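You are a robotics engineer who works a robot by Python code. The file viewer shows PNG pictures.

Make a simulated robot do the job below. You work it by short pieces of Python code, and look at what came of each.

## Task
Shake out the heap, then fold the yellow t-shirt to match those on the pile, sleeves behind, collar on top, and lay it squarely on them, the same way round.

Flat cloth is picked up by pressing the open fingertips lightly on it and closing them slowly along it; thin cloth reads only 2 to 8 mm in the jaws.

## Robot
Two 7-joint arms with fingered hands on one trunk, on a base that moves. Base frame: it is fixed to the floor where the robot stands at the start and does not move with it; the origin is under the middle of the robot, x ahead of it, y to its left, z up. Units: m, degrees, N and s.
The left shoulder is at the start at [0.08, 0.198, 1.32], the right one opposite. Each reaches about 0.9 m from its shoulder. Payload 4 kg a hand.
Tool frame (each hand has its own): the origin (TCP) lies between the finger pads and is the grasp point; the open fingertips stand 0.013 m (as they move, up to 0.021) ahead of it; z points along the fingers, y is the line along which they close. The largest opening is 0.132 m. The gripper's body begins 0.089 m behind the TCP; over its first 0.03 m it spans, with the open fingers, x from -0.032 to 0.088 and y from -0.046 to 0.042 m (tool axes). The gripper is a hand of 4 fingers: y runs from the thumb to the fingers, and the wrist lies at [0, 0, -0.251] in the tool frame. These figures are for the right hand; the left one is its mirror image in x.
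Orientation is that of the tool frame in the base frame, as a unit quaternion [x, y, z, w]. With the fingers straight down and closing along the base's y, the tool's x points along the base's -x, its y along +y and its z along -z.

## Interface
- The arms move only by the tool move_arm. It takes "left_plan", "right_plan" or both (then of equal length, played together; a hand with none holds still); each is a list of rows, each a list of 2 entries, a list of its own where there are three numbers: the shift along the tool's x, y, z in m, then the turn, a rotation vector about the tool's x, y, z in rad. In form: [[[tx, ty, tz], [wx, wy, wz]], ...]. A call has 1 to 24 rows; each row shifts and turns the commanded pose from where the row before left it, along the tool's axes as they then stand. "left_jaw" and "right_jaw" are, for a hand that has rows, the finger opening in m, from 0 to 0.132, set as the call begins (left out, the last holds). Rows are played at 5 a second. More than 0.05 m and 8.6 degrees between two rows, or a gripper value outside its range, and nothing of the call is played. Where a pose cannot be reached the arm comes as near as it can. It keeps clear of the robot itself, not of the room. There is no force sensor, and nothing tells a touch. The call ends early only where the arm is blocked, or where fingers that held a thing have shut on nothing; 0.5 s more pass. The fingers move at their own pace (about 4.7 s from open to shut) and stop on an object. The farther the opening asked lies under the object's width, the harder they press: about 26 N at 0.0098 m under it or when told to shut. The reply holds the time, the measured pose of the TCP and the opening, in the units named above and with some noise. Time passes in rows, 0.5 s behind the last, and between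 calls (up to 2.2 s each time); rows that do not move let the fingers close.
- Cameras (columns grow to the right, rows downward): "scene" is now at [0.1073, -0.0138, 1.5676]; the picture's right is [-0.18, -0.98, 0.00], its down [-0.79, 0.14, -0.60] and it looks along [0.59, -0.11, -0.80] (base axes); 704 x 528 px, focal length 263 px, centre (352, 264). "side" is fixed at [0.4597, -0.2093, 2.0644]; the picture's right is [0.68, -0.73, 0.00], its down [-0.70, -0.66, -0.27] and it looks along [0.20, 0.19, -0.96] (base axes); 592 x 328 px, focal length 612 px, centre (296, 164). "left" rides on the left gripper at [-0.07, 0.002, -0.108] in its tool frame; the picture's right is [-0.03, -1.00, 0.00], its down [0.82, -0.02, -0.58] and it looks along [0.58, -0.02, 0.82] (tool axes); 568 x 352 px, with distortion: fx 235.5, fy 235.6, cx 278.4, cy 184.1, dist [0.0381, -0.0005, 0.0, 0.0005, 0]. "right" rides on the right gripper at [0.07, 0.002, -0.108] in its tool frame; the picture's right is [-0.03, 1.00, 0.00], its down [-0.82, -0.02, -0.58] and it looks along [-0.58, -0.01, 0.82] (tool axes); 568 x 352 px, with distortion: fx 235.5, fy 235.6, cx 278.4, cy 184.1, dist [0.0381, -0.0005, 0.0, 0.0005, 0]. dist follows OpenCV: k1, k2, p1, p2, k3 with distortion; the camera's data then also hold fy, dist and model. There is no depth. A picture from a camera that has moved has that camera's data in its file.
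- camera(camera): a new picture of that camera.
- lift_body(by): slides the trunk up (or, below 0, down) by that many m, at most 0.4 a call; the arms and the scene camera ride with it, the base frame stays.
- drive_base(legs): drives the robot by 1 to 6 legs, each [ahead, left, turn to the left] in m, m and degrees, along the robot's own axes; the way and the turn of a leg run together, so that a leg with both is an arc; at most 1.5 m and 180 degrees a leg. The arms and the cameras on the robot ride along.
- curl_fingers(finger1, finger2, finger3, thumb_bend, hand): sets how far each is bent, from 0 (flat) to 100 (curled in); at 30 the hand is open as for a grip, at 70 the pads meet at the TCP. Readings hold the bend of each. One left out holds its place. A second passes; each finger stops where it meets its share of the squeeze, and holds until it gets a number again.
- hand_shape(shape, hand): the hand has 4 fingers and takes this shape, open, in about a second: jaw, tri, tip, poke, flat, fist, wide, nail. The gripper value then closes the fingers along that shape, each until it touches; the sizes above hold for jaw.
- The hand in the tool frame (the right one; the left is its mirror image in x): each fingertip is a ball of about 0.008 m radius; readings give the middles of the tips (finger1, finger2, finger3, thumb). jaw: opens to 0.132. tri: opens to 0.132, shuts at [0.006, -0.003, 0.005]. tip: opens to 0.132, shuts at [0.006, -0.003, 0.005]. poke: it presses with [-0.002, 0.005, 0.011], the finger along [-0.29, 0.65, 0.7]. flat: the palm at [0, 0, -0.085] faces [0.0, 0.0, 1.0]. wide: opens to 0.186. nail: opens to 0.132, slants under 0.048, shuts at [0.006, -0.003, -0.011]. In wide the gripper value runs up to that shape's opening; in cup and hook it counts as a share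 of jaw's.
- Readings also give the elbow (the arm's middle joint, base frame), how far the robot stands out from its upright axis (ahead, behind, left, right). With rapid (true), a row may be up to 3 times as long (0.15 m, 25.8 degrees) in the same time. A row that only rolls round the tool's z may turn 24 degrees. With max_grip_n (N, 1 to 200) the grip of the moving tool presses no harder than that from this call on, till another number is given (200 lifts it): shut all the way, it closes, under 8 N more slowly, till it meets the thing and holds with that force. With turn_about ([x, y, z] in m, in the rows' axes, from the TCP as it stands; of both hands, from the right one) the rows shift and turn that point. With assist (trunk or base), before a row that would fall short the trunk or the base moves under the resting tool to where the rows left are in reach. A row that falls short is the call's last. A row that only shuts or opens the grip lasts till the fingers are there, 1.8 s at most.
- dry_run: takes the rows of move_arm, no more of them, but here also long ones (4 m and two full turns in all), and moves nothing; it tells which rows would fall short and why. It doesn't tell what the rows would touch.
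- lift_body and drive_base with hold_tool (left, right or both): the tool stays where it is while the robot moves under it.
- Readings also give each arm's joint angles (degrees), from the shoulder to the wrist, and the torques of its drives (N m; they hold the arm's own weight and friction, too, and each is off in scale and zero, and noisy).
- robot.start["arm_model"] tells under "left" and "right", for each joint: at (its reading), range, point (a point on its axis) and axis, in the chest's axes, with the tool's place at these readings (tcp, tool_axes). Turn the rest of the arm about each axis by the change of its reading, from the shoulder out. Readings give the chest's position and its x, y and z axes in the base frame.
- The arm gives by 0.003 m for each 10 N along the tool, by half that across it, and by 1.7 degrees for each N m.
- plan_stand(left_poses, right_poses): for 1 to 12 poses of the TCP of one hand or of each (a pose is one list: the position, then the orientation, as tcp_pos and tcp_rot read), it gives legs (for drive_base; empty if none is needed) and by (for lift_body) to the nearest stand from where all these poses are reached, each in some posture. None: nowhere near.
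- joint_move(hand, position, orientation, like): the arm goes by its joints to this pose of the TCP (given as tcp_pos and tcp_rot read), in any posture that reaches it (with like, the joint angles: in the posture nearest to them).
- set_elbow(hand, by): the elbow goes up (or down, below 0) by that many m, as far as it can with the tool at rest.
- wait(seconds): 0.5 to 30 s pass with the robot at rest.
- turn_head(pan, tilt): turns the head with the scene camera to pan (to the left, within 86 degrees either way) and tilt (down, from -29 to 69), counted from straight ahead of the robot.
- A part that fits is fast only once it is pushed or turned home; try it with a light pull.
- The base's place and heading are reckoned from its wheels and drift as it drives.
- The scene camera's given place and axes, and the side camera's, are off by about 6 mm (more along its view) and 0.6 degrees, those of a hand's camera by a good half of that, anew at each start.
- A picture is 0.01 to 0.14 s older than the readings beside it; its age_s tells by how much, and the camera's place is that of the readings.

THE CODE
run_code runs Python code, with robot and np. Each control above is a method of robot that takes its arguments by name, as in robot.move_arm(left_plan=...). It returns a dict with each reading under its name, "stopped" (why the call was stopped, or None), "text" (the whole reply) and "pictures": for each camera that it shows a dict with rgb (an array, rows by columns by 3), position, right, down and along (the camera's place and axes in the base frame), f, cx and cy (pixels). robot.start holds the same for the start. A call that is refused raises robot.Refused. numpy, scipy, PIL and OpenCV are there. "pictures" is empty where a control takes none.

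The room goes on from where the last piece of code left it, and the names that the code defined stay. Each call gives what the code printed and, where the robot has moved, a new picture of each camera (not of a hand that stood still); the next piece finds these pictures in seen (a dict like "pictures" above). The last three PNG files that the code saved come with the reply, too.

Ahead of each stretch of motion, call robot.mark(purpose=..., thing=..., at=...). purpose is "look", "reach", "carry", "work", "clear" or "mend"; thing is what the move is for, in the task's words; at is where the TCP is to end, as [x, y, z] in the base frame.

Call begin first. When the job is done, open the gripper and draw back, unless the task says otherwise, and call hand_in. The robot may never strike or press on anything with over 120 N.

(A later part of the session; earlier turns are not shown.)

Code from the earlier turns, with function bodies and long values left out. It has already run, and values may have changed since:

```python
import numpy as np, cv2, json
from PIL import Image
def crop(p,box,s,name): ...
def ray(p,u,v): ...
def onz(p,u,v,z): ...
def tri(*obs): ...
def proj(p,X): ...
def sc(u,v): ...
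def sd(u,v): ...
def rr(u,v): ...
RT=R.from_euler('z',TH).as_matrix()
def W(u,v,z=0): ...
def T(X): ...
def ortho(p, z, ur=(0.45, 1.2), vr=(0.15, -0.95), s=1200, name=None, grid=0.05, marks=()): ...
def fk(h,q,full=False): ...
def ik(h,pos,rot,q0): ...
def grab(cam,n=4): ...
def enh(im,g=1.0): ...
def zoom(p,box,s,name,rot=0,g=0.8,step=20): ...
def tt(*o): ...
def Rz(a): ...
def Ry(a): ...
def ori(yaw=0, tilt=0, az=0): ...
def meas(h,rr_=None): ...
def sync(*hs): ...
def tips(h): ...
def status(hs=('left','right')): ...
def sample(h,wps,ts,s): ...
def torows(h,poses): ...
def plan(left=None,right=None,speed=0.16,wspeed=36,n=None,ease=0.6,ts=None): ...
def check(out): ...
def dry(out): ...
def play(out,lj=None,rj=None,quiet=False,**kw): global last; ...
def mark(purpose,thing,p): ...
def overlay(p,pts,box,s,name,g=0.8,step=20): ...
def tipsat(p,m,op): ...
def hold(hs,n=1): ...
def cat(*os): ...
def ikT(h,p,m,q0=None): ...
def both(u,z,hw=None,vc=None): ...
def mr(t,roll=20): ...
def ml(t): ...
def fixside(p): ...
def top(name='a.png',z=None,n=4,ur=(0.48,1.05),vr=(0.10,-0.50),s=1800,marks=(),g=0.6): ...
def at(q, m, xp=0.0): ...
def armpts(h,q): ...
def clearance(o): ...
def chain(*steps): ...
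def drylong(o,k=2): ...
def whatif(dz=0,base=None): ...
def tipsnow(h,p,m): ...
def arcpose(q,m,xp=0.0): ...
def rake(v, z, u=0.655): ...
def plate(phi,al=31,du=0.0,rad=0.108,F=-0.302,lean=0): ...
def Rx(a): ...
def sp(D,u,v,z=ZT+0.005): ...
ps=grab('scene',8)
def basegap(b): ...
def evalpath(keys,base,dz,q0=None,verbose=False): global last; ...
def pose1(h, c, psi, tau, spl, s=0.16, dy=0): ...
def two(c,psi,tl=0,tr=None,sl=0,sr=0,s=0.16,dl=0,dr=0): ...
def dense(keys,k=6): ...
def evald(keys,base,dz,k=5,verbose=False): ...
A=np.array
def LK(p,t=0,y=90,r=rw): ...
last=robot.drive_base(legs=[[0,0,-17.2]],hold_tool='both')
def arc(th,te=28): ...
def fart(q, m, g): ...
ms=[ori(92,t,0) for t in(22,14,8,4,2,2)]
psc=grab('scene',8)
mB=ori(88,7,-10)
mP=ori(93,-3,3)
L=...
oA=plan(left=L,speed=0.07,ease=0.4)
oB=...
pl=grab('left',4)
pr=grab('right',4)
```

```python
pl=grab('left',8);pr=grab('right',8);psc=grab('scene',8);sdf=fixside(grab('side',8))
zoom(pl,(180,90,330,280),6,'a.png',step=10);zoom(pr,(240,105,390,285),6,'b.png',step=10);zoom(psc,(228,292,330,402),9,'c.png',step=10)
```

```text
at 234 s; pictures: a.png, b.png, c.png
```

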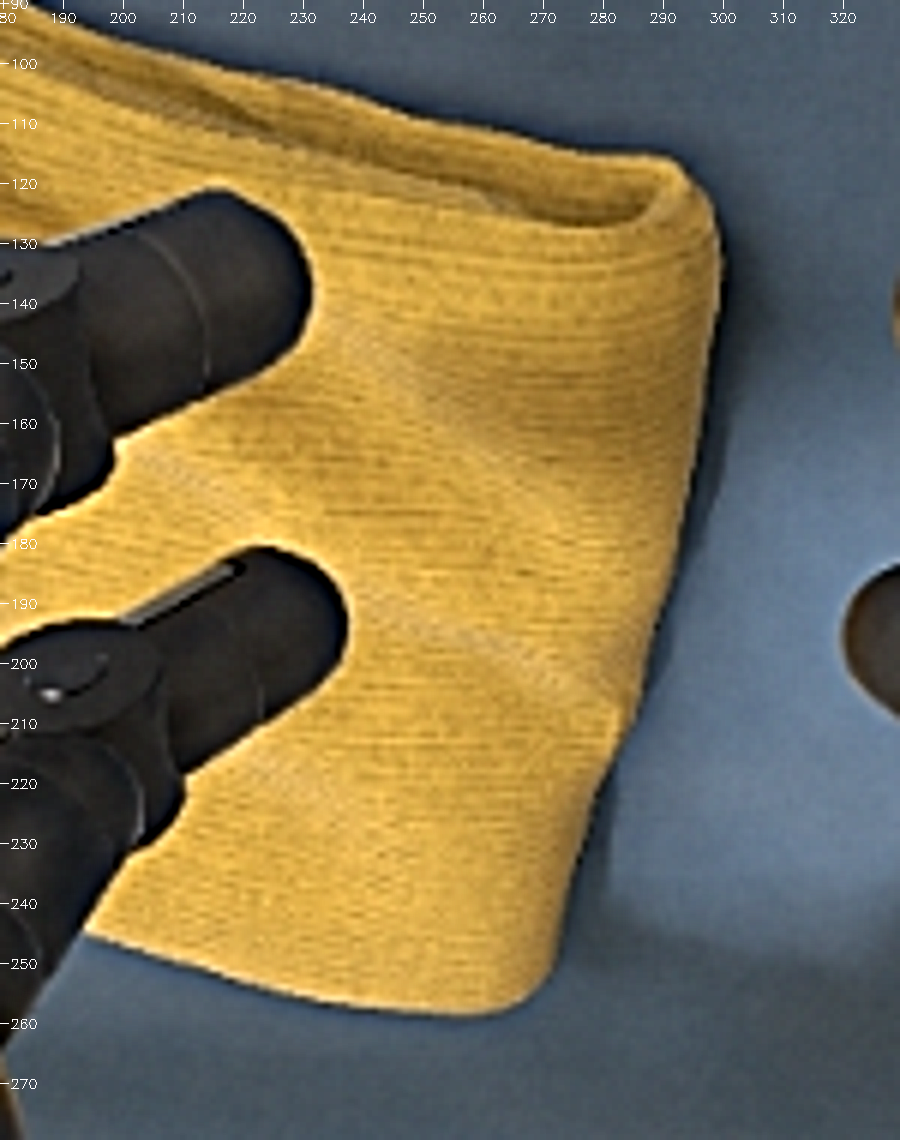

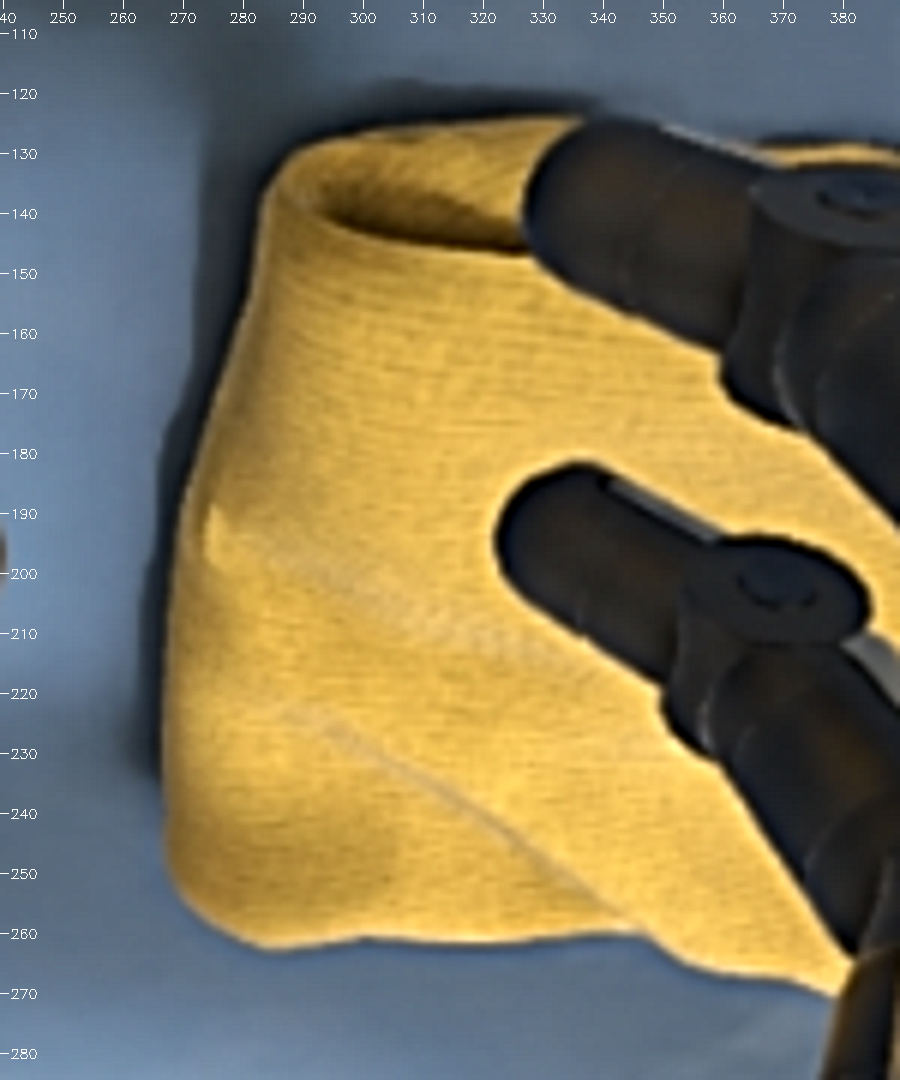

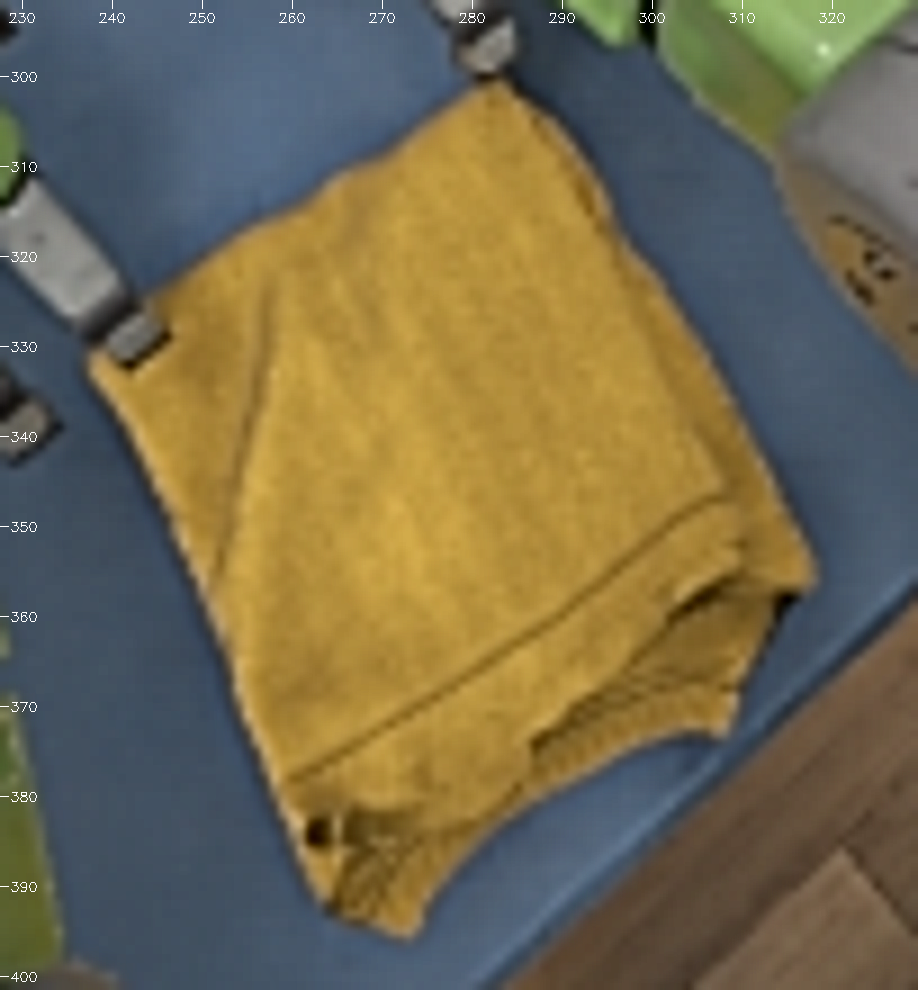

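```python
print('L top',tt((pl,282,128),(pr,284,262)));print('L mid',tt((pl,298,124),(pr,268,249)))
print('R top',tt((pl,259,258),(pr,300,144)));print('R mid',tt((pl,272,249),(pr,285,136)))
print('mid',tt((pl,284,209),(pr,273,193)))
for nm,D,(a,b),z in[('L bot',pl,(288,115),0.783),('L edge',pl,(220,101),0.783),('R bot',pr,(292,128),0.783),('R edge',pr,(335,124),0.783),('foldL',pl,(299,135),0.795),('fold',pl,(292,180),0.795),('foldR',pr,(282,152),0.795),('fold',pr,(270,190),0.795),('shL',pl,(36,48),0.785),('neckL',pl,(28,63),0.783),('neckR',pl,(56,176),0.783)]:
    print(nm,T(onz(D,a,b,z)))
for nm,(a,b),z in[('FL',(237.5,332),0.80),('FR',(283,300),0.80),('shL',(264,393),0.785),('shR',(318,356),0.785),('nL',(273,395.5),0.783),('nR',(308,373),0.783)]:print(nm,T(onz(psc,a,b,z)))
```

```text
L top (array([ 0.7311, -0.1333,  0.8101]), [0.0042, 0.0042])
L mid (array([ 0.7468, -0.1354,  0.7923]), [0.0013, 0.0013])
R top (array([ 0.7219, -0.2875,  0.8139]), [0.0004, 0.0004])
R mid (array([ 0.7342, -0.2878,  0.7996]), [0.0018, 0.0018])
mid (array([ 0.7429, -0.2259,  0.7972]), [0.0018, 0.0018])
L bot [ 0.7392 -0.1318  0.783 ]
L edge [ 0.6812 -0.1255  0.783 ]
R bot [ 0.7248 -0.2882  0.783 ]
R edge [ 0.6864 -0.2922  0.783 ]
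foldL [ 0.75   -0.1438  0.795 ]
fold [ 0.7491 -0.1901  0.795 ]
foldR [ 0.7338 -0.2705  0.795 ]
fold [ 0.7441 -0.2281  0.795 ]
shL [ 0.5476 -0.1007  0.785 ]
neckL [ 0.5338 -0.1124  0.783 ]
neckR [ 0.5033 -0.2212  0.783 ]
FL [ 0.741  -0.1399  0.8   ]
FR [ 0.7359 -0.2977  0.8   ]
shL [ 0.5528 -0.106   0.785 ]
shR [ 0.5297 -0.271   0.785 ]
nL [ 0.532  -0.1199  0.783 ]
nR [ 0.5133 -0.222   0.783 ]
at 234 s; pictures: none, as the robot has not moved
```

```python
def onu(D,a,b,u):
    o,d=ray(D,a,b);o=T(o);d=RT.T@d;return o+d*(u-o[0])/d[0]
zoom(psc,(330,0,450,60),9,'a.png',step=10);zoom(ps,(470,0,590,60),9,'b.png',step=10)
print('right bracket now',onu(psc,394,13,1.12),'earlier',onu(ps,522,22,1.12),tt((psc,394,13),(ps,522,22)))
print('left bracket',onu(ps,35,121,1.12))
print('shelf front lower edge',onu(psc,200,62,0.76),onu(psc,400,4,0.76),onu(ps,557,9,0.76))
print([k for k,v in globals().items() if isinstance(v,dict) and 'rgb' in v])
Image.fromarray(robot.start['pictures']['scene']['rgb']).resize((1056,792)).save('c.png')
```

```text
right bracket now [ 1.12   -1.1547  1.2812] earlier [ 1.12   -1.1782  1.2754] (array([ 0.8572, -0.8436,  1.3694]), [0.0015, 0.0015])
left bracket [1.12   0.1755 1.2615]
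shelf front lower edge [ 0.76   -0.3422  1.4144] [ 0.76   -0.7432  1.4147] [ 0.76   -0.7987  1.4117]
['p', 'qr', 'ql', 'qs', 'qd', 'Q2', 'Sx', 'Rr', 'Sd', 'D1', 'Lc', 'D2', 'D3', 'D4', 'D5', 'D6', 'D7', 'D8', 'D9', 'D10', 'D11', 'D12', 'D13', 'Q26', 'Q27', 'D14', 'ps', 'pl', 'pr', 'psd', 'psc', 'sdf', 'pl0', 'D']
at 234 s; pictures: a.png, b.png, c.png
```

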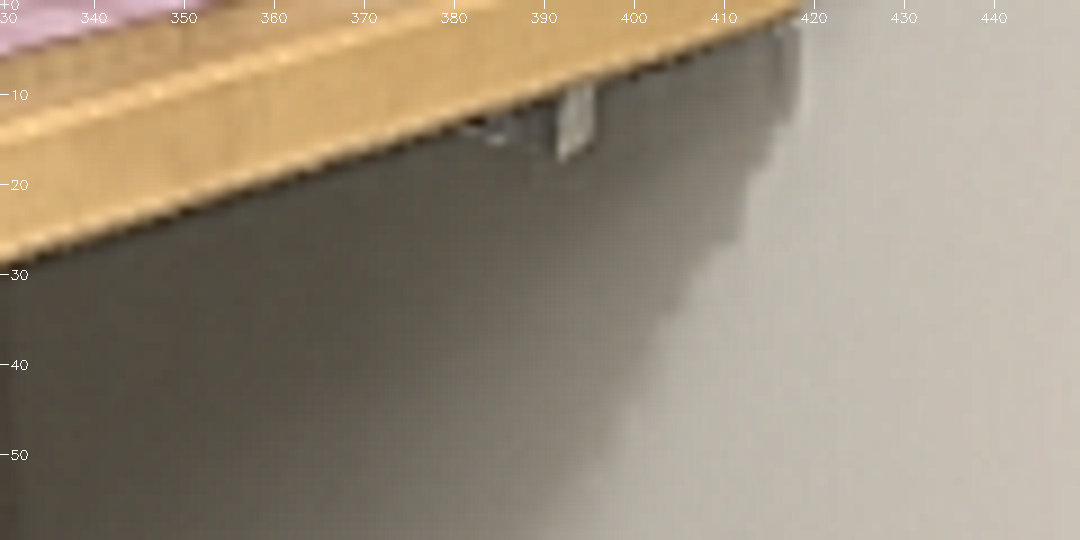

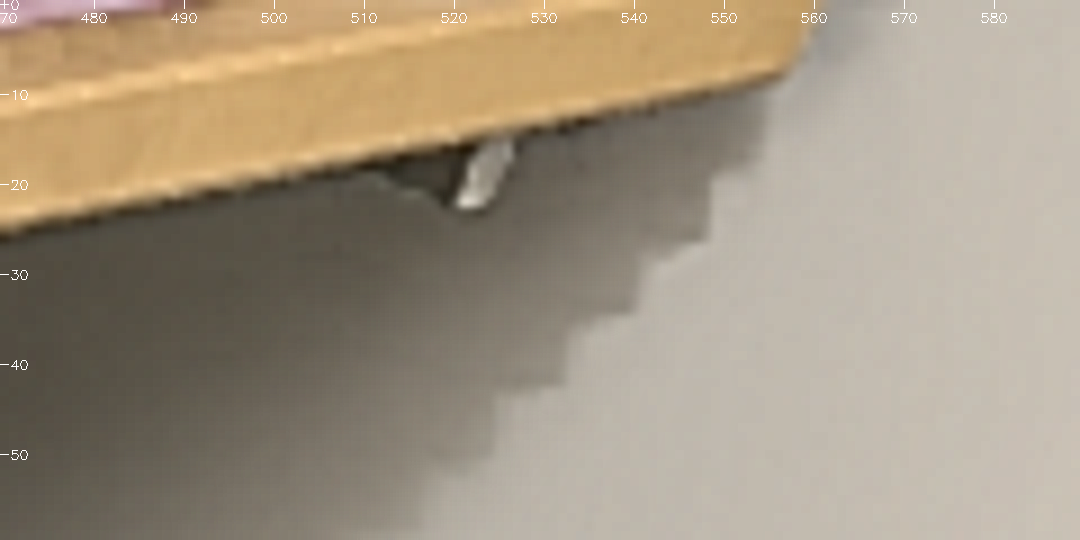

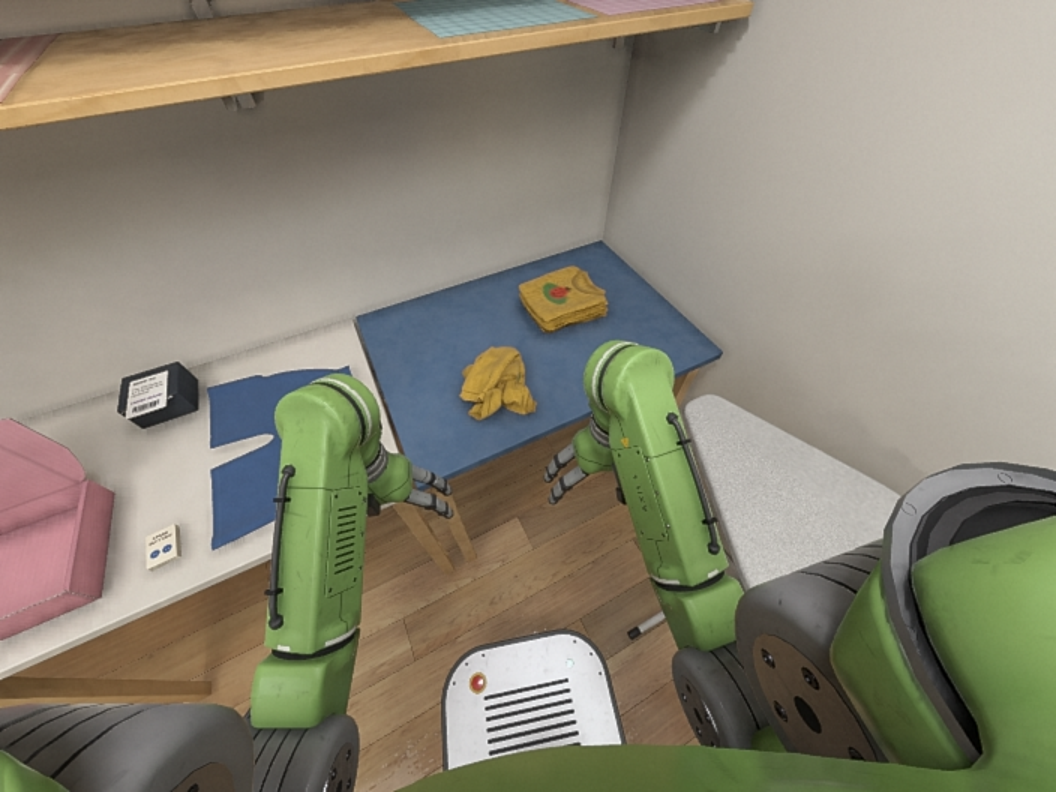

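```python
S_=0.158
def ride(k,b0,b1):
    Rr_=Rz(b1[2]-b0[2]);return {h:(Rr_@(p-A([b0[0],b0[1],0]))+A([b1[0],b1[1],0]),Rr_@m) for h,(p,m) in k.items()}
b0=(0.236,-0.135,-35.1)
K0=two((0.73,-0.215,1.07),78,25,25,0,8,S_)
def laykeys(b,tl,tr,sr,sl=0):
    return [ride(K0,b0,b),two((0.83,-0.55,1.07),25,25,25,0,12,S_),two((0.867,-0.665,1.06),0,25,25,0,min(sr,15),S_),two((0.867,-0.66,1.025),0,25,22,0,min(sr,15),S_),two((0.867,-0.56,0.96),0,(25+tl)/2,(22+tr)/2,sl/2,sr,S_),two((0.867,-0.45,0.875),0,tl,tr,sl,sr,S_)]
for b in[(0.31,-0.21,-50),(0.34,-0.24,-50)]:
    for tl,tr,sr,sl in[(20,20,20,0),(20,10,15,0),(20,5,15,0),(25,10,20,5),(15,15,15,0),(25,0,10,0)]:
        print(b,(tl,tr,sr,sl),evald(laykeys(b,tl,tr,sr,sl),b,0,3))
```

```text
(0.31, -0.21, -50) (20, 20, 20, 0) {'bad': [], 'cl': [0.056, 0.053, 0.053, 0.048, 0.008], 'top': 1.36}
(0.31, -0.21, -50) (20, 10, 15, 0) {'bad': [], 'cl': [0.056, 0.053, 0.053, 0.051, 0.032], 'top': 1.36}
(0.31, -0.21, -50) (20, 5, 15, 0) {'bad': [], 'cl': [0.056, 0.053, 0.053, 0.058, 0.05], 'top': 1.36}
(0.31, -0.21, -50) (25, 10, 20, 5) {'bad': [], 'cl': [0.056, 0.053, 0.053, 0.058, 0.058], 'top': 1.36}
(0.31, -0.21, -50) (15, 15, 15, 0) {'bad': [], 'cl': [0.056, 0.053, 0.053, 0.036, 0.004], 'top': 1.36}
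(0.31, -0.21, -50) (25, 0, 10, 0) {'bad': [], 'cl': [0.056, 0.036, 0.036, 0.043, 0.059], 'top': 1.36}
(0.34, -0.24, -50) (20, 20, 20, 0) {'bad': [], 'cl': [0.056, 0.054, 0.054, 0.047, 0.004], 'top': 1.36}
(0.34, -0.24, -50) (20, 10, 15, 0) {'bad': [], 'cl': [0.056, 0.054, 0.054, 0.05, 0.028], 'top': 1.36}
(0.34, -0.24, -50) (20, 5, 15, 0) {'bad': [], 'cl': [0.056, 0.054, 0.054, 0.056, 0.044], 'top': 1.36}
(0.34, -0.24, -50) (25, 10, 20, 5) {'bad': [], 'cl': [0.056, 0.054, 0.054, 0.06, 0.052], 'top': 1.36}
(0.34, -0.24, -50) (15, 15, 15, 0) {'bad': [], 'cl': [0.056, 0.054, 0.054, 0.036, 0.0], 'top': 1.36}
(0.34, -0.24, -50) (25, 0, 10, 0) {'bad': [], 'cl': [0.056, 0.038, 0.038, 0.045, 0.058], 'top': 1.36}
at 234 s; pictures: none, as the robot has not moved
```

```python
ax_=A([np.cos(np.radians(-8)),np.sin(np.radians(-8)),0])
def pin(h,e,z,tau,spl=0,psi=82):
    sg=1 if h=='left' else -1
    m=ori(psi,tau,psi-90)@Ry(sg*spl)
    return at(A([e[0],e[1],z])-0.0115*ax_,m,0.018*sg),m
for tau in(-7,-5):
    PL=pin('left',(0.750,-0.1515),0.7925,tau);PR=pin('right',(0.7345,-0.2715),0.7925,tau,3)
    o=plan(left=[(PL[0]+[0,0,0.035],PL[1]),PL],right=[(PR[0]+[0,0,0.035],PR[1]),PR],speed=0.07);check(o);clearance(o);drylong(o)
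print(PL[0],PR[0])
```

```text
left 7 rows; end q [ 17. -13.  38.  78. 125. 143. -46.] maxstep 4 bad []
right 7 rows; end q [-39.  37.  23.  23. 150. 107. -23.] maxstep 4 bad []
clearance [0.053, 0.051, 0.051, 0.052, 0.052, 0.052, 0.052]
every row is in reach
left 7 rows; end q [ 17. -14.  37.  81. 127. 140. -44.] maxstep 4 bad []
right 7 rows; end q [-39.  33.  26.  25. 150. 107. -22.] maxstep 4 bad []
clearance [0.053, 0.051, 0.051, 0.052, 0.052, 0.052, 0.052]
every row is in reach
[ 0.7415 -0.1321  0.7975] [ 0.7209 -0.288   0.7965]
at 234 s; pictures: scene, side
```

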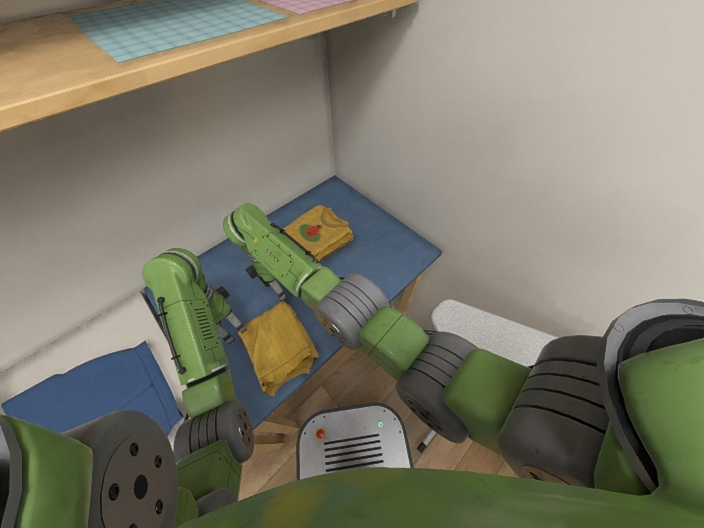

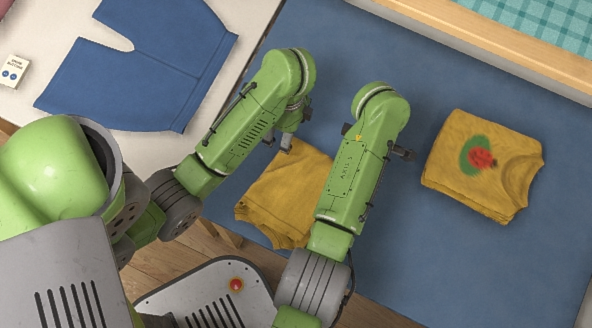

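```python
PL=pin('left',(0.750,-0.1515),0.7925,-6.5);PR=pin('right',(0.7345,-0.2715),0.7930,-6.5,3)
o=plan(left=[(PL[0]+[0,0,0.035],PL[1]),PL],right=[(PR[0]+[0,0,0.035],PR[1]),PR],speed=0.06)
mark('reach','folded yellow t-shirt, corners of the fold',PL[0])
play(o,lj=0.042,rj=0.042)
print(tips('left'));print(tips('right'))
pl=grab('left',4);pr=grab('right',4)
Image.fromarray(np.vstack([pl['rgb'],pr['rgb']])).resize((1136,1408),Image.LANCZOS).save('b.png')
```

```text
t 236.1 stopped None chest [ 0.2386 -0.1368  1.3144]
left [ 0.7417 -0.1329  0.7986] err [ 0.0001 -0.0008  0.0011] ang 0.5 jaw 0.0409 q [17.1, -15.2, 43.0, 74.2, 127.8, 139.4, -42.7]
right [ 0.7211 -0.2875  0.7991] err [0.     0.0005 0.0021] ang 0.3 jaw 0.0418 q [-39.2, 36.1, 22.9, 23.9, 150.1, 107.6, -22.4]
[[ 0.7147 -0.1112  0.7977]
 [ 0.7101 -0.1466  0.7966]
 [ 0.7672 -0.1539  0.7902]
 [ 0.7723 -0.1174  0.7894]]
[[ 0.6891 -0.3015  0.7954]
 [ 0.6946 -0.265   0.798 ]
 [ 0.7505 -0.2732  0.7926]
 [ 0.7471 -0.3089  0.7893]]
at 237 s; pictures: scene, right, left, side, b.png
```

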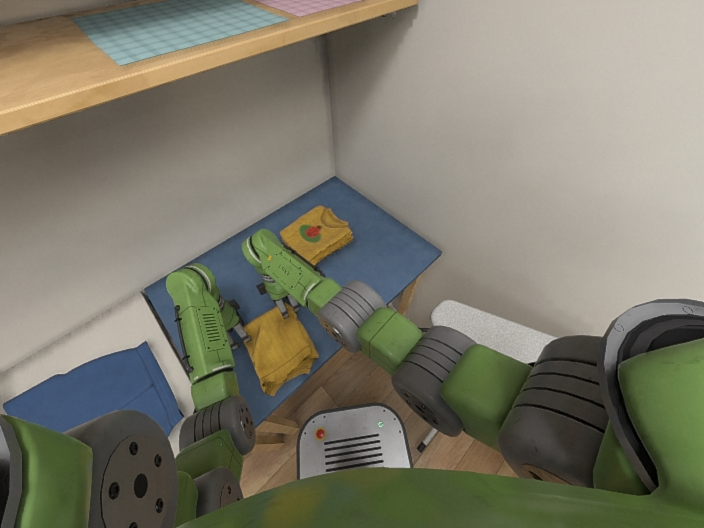

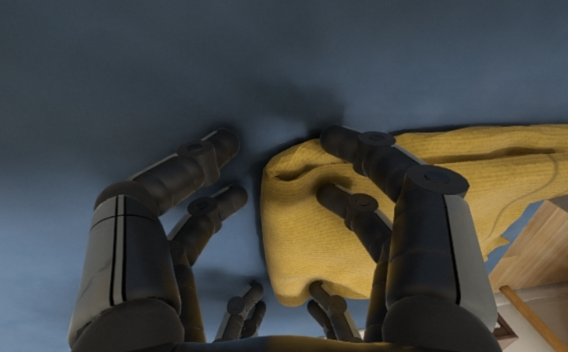

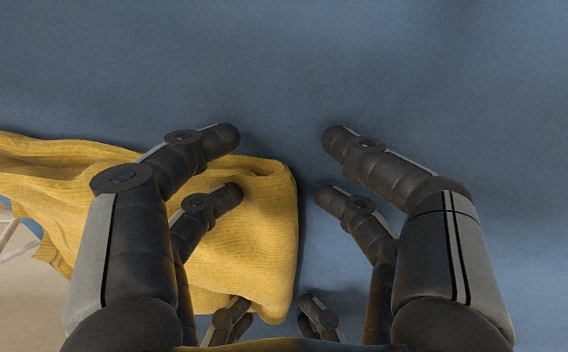

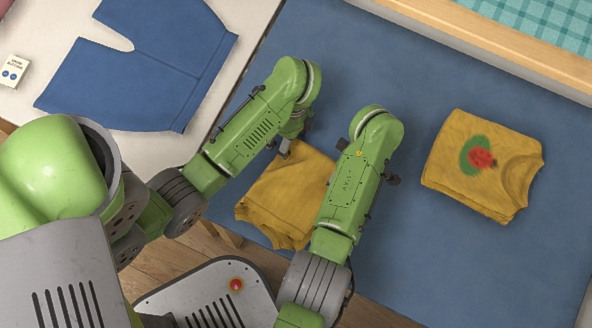

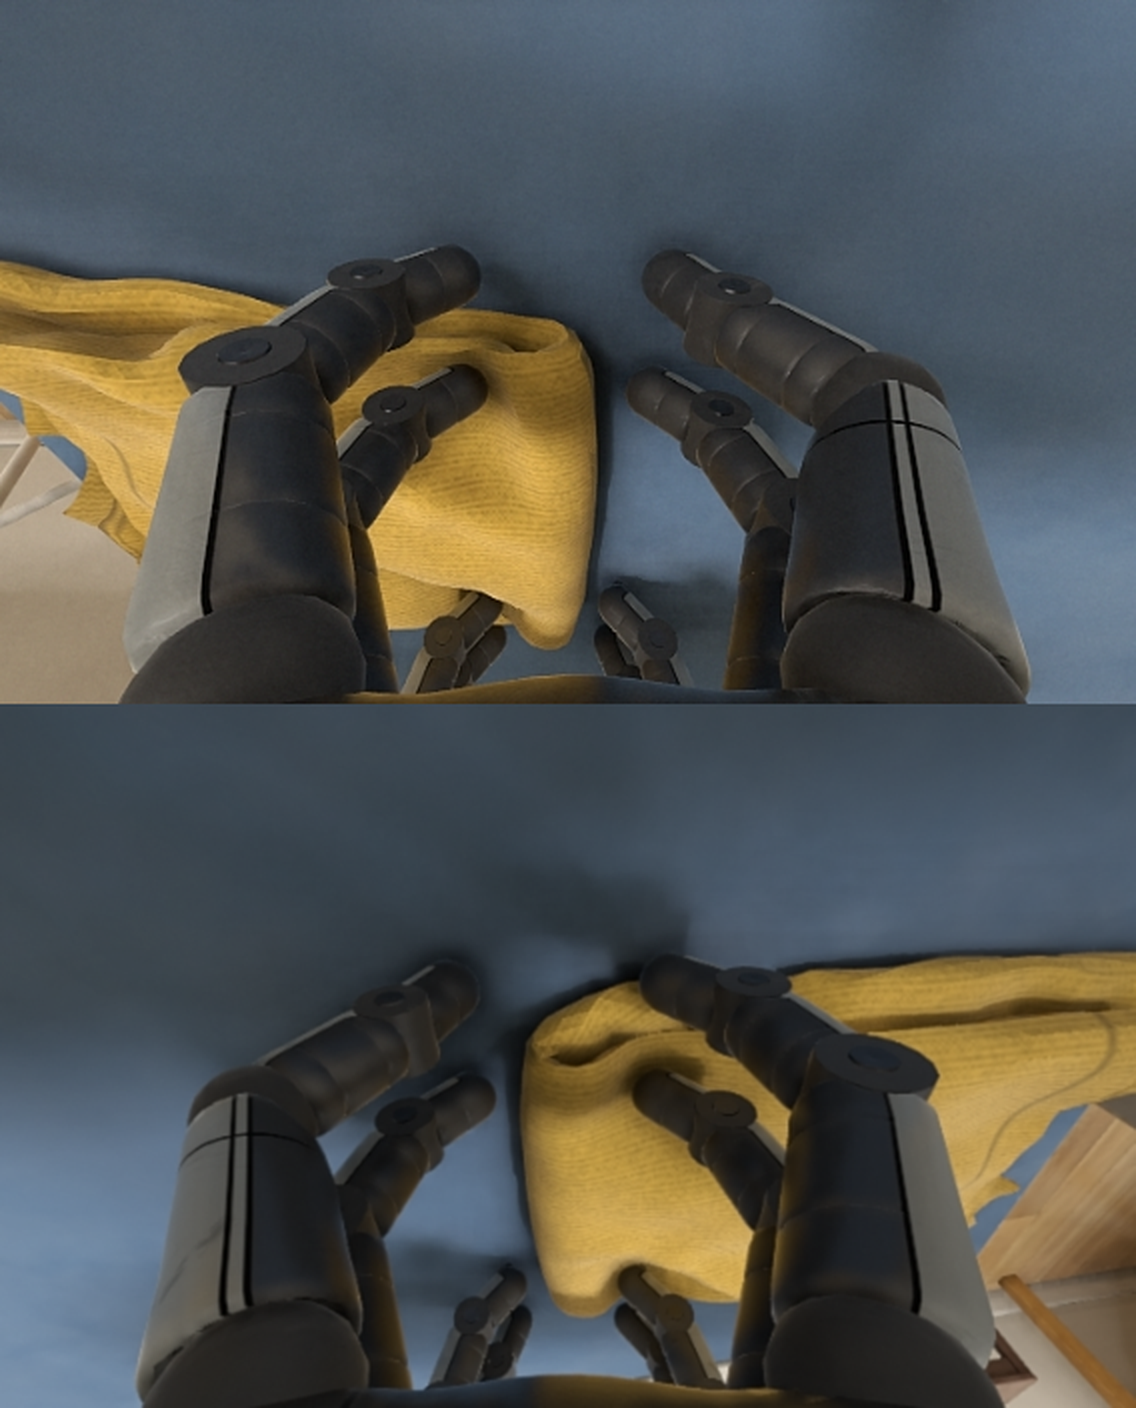

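```python
play(hold(['left','right'],1),lj=0,rj=0)
print(tips('left'),last['left_bend']);print(tips('right'),last['right_bend'])
pl=grab('left',4);pr=grab('right',4)
Image.fromarray(np.vstack([pl['rgb'],pr['rgb']])).resize((1136,1408),Image.LANCZOS).save('b.png')
p=top('a.png',n=4,ur=(0.48,0.88),vr=(-0.05,-0.40),s=2000)
```

```text
t 238.7 stopped None chest [ 0.2387 -0.1368  1.3143]
left [ 0.7423 -0.1331  0.7993] err [ 0.0006 -0.001   0.0018] ang 0.4 jaw 0.0 q [17.2, -15.2, 43.1, 74.2, 127.8, 139.5, -42.9]
right [ 0.7216 -0.2872  0.7995] err [0.0005 0.0008 0.0025] ang 0.3 jaw 0.0 q [-39.1, 36.1, 22.9, 23.9, 150.2, 107.6, -22.4]
[[ 0.7373 -0.1141  0.7919]
 [ 0.7166 -0.1477  0.7964]
 [ 0.7441 -0.1519  0.7927]
 [ 0.7494 -0.1145  0.7916]] [69.0, 61.0, 71.0, 70.0]
[[ 0.7122 -0.3041  0.7934]
 [ 0.7016 -0.2659  0.7981]
 [ 0.724  -0.2696  0.7966]
 [ 0.7236 -0.3051  0.7924]] [70.0, 62.0, 73.0, 70.0]
at 239 s; pictures: scene, right, left, side, b.png, a.png
```

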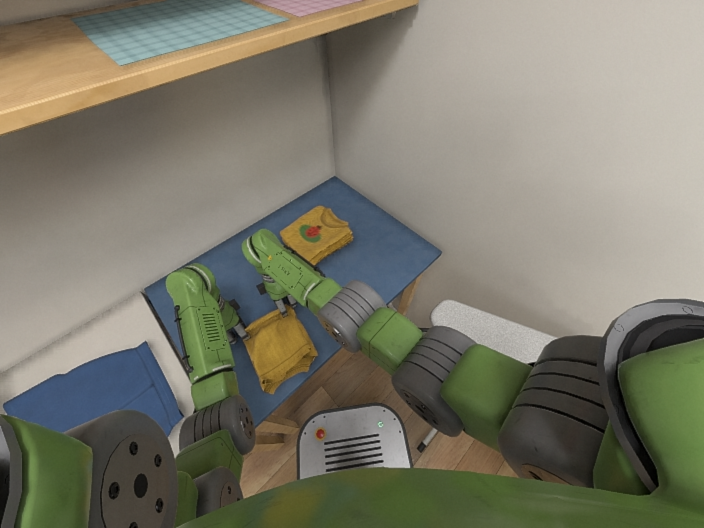

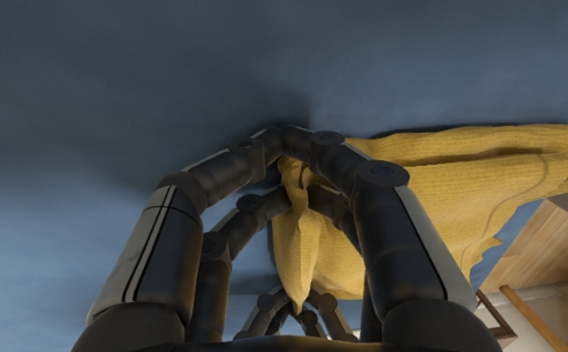

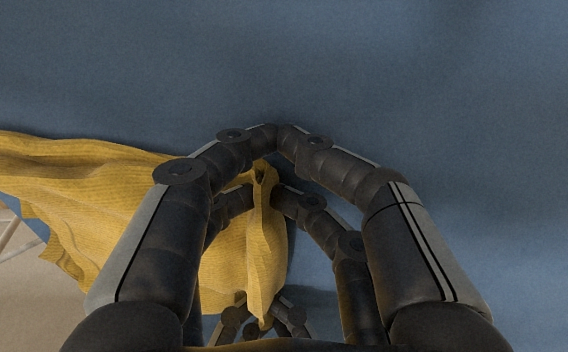

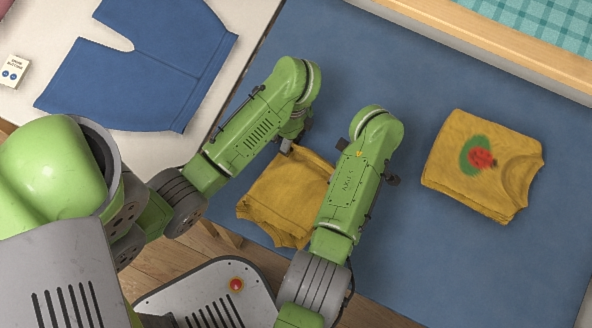

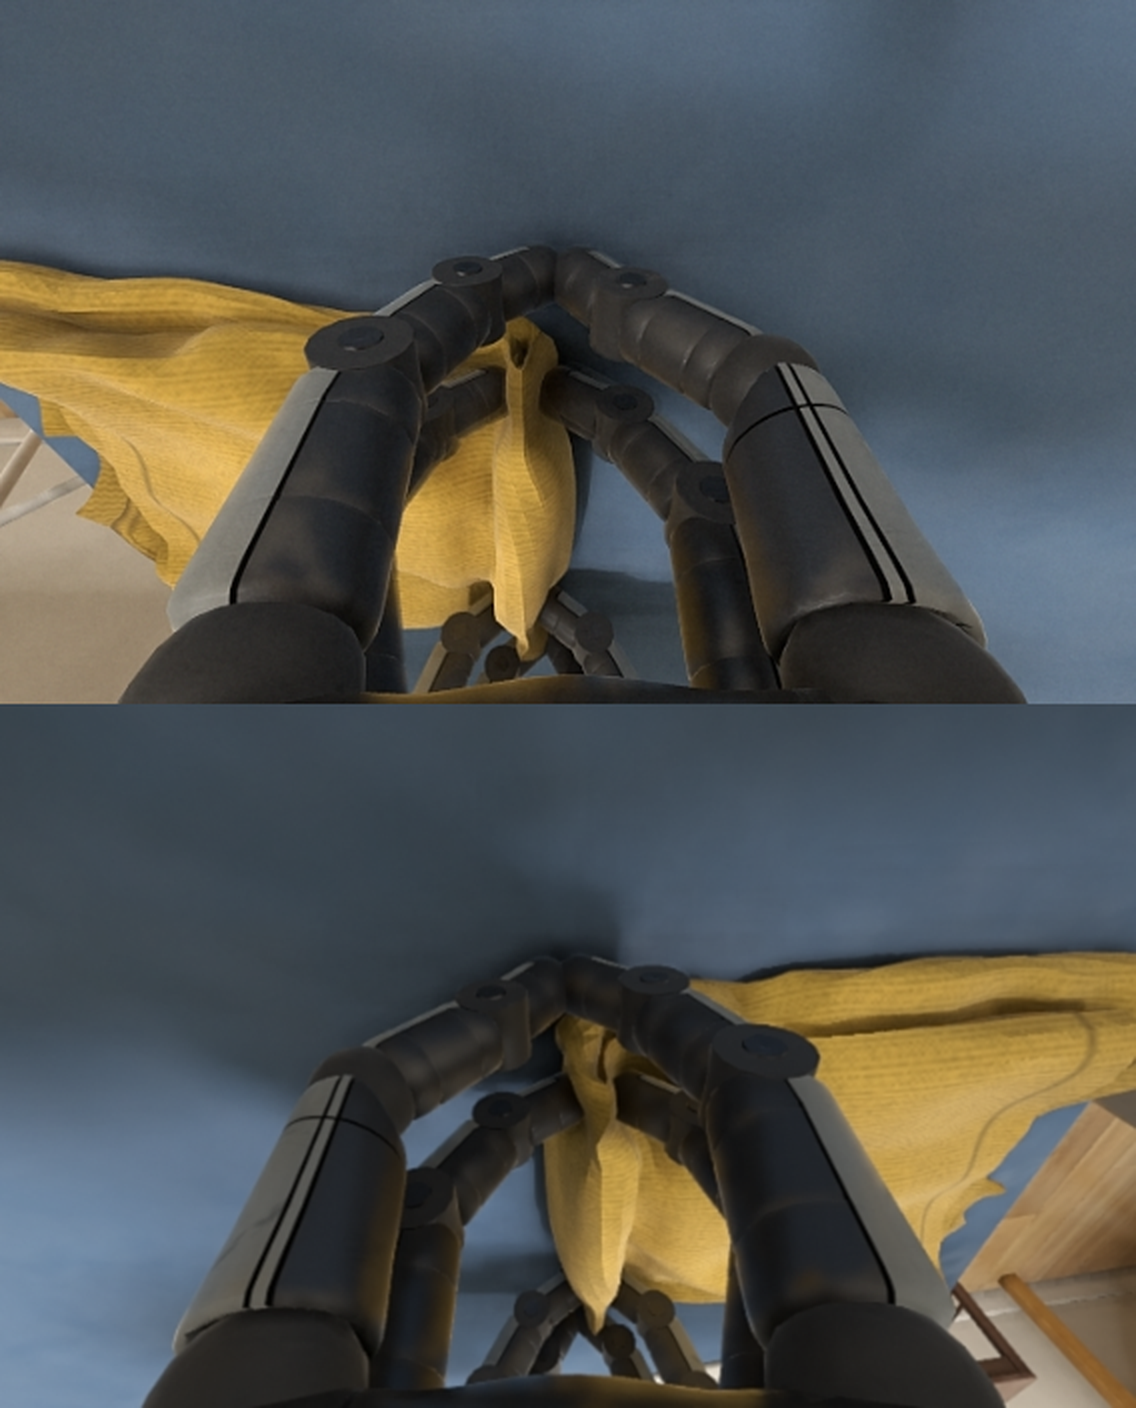

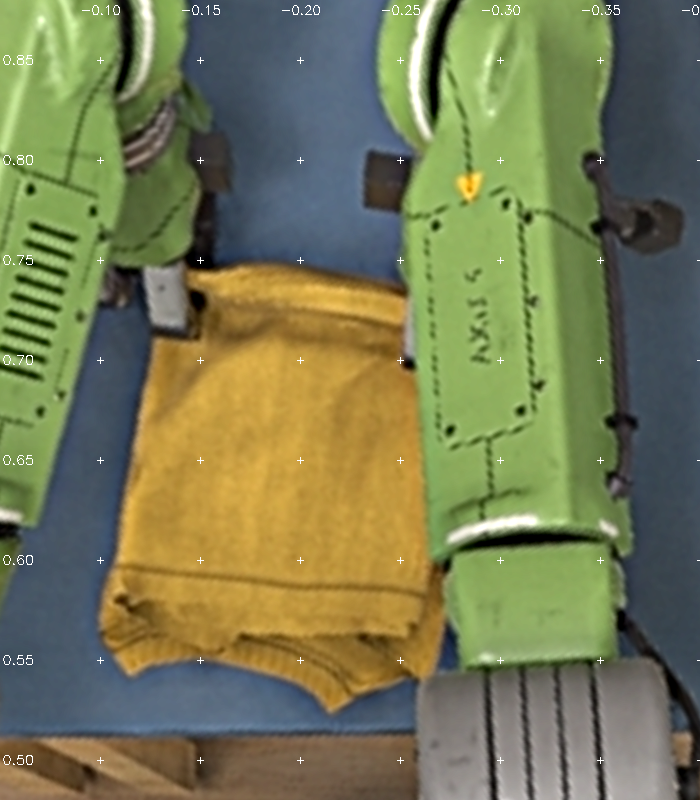

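```python
def grips():
    return {h:np.array(last[h+'_fingertips'])[[1,2]].mean(0) for h in('left','right')}
G=grips();print(G)
SP=0.120
def hk(c,psi,tl,tr=None,sl=0,sr=0,sp_=None,dzr=0):
    c=A(c,float);d=A([np.cos(np.radians(psi)),np.sin(np.radians(psi)),0]);out={}
    for h,sg,t,s_ in(('left',1,tl,sl),('right',-1,tl if tr is None else tr,sr)):
        m=ori(psi,t,psi-90)@Ry(sg*s_)
        out[h]=(c+sg*d*(sp_ or SP)/2+A([0,0,dzr if h=='right' else 0])-m@G[h],m)
    return out
def kplan(ks,**kw): return plan(left=[k['left'] for k in ks],right=[k['right'] for k in ks],**kw)
ks=[hk((0.718,-0.208,0.825),81.5,-4,None,0,3),hk((0.705,-0.208,0.89),81,5,None,0,4),hk((0.70,-0.21,0.97),80,15,None,0,6),hk((0.715,-0.213,1.03),79,22,None,0,7),hk((0.73,-0.215,1.072),78,25,None,0,8)]
o=kplan(ks,speed=0.11);check(o);clearance(o)
mark('carry','folded yellow t-shirt',(0.867,-0.45,0.875))
if drylong(o): play(o)
print(tips('left'),last['left_bend']);print(tips('right'),last['right_bend']);print(last['left_elbow'],last['right_elbow'])
pl=grab('left',4);pr=grab('right',4)
Image.fromarray(np.vstack([pl['rgb'],pr['rgb']])).resize((1136,1408),Image.LANCZOS).save('b.png')
psc=grab('scene',4);zoom(psc,(130,130,400,400),4,'c.png')
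```

```text
{'left': array([0.0181, 0.009 , 0.0059]), 'right': array([-0.0178,  0.011 ,  0.0044])}
left 14 rows; end q [ 12. -43.  87.  96. 108. 156. -59.] maxstep 5 bad []
right 14 rows; end q [-40.  -0.  73.  58. 132. 132. -33.] maxstep 7 bad []
clearance [0.051, 0.051, 0.051, 0.052, 0.052, 0.053, 0.054, 0.055, 0.056, 0.057, 0.057, 0.058, 0.059, 0.059]
every row is in reach
t 242.5 stopped None chest [ 0.2387 -0.1369  1.3134]
left [ 0.7519 -0.14    1.0808] err [ 0.0001 -0.0002 -0.0004] ang 0.5 jaw 0.0 q [12.4, -39.6, 84.3, 97.7, 100.6, 163.9, -66.6]
right [ 0.7218 -0.2942  1.0789] err [-0.0009 -0.0007  0.0005] ang 0.3 jaw 0.0 q [-40.1, 0.2, 72.2, 59.4, 131.5, 133.7, -33.9]
[[ 0.7533 -0.122   1.0724]
 [ 0.7339 -0.1543  1.071 ]
 [ 0.7506 -0.1582  1.0779]
 [ 0.7613 -0.1227  1.0773]] [70.0, 65.0, 73.0, 70.0]
[[ 0.7171 -0.3104  1.0693]
 [ 0.7081 -0.2734  1.0703]
 [ 0.7274 -0.2759  1.0774]
 [ 0.7248 -0.3122  1.0733]] [71.0, 64.0, 73.0, 70.0]
[0.441, 0.093, 1.09] [0.437, -0.215, 1.129]
at 244 s; pictures: scene, right, left, side, b.png, c.png
```

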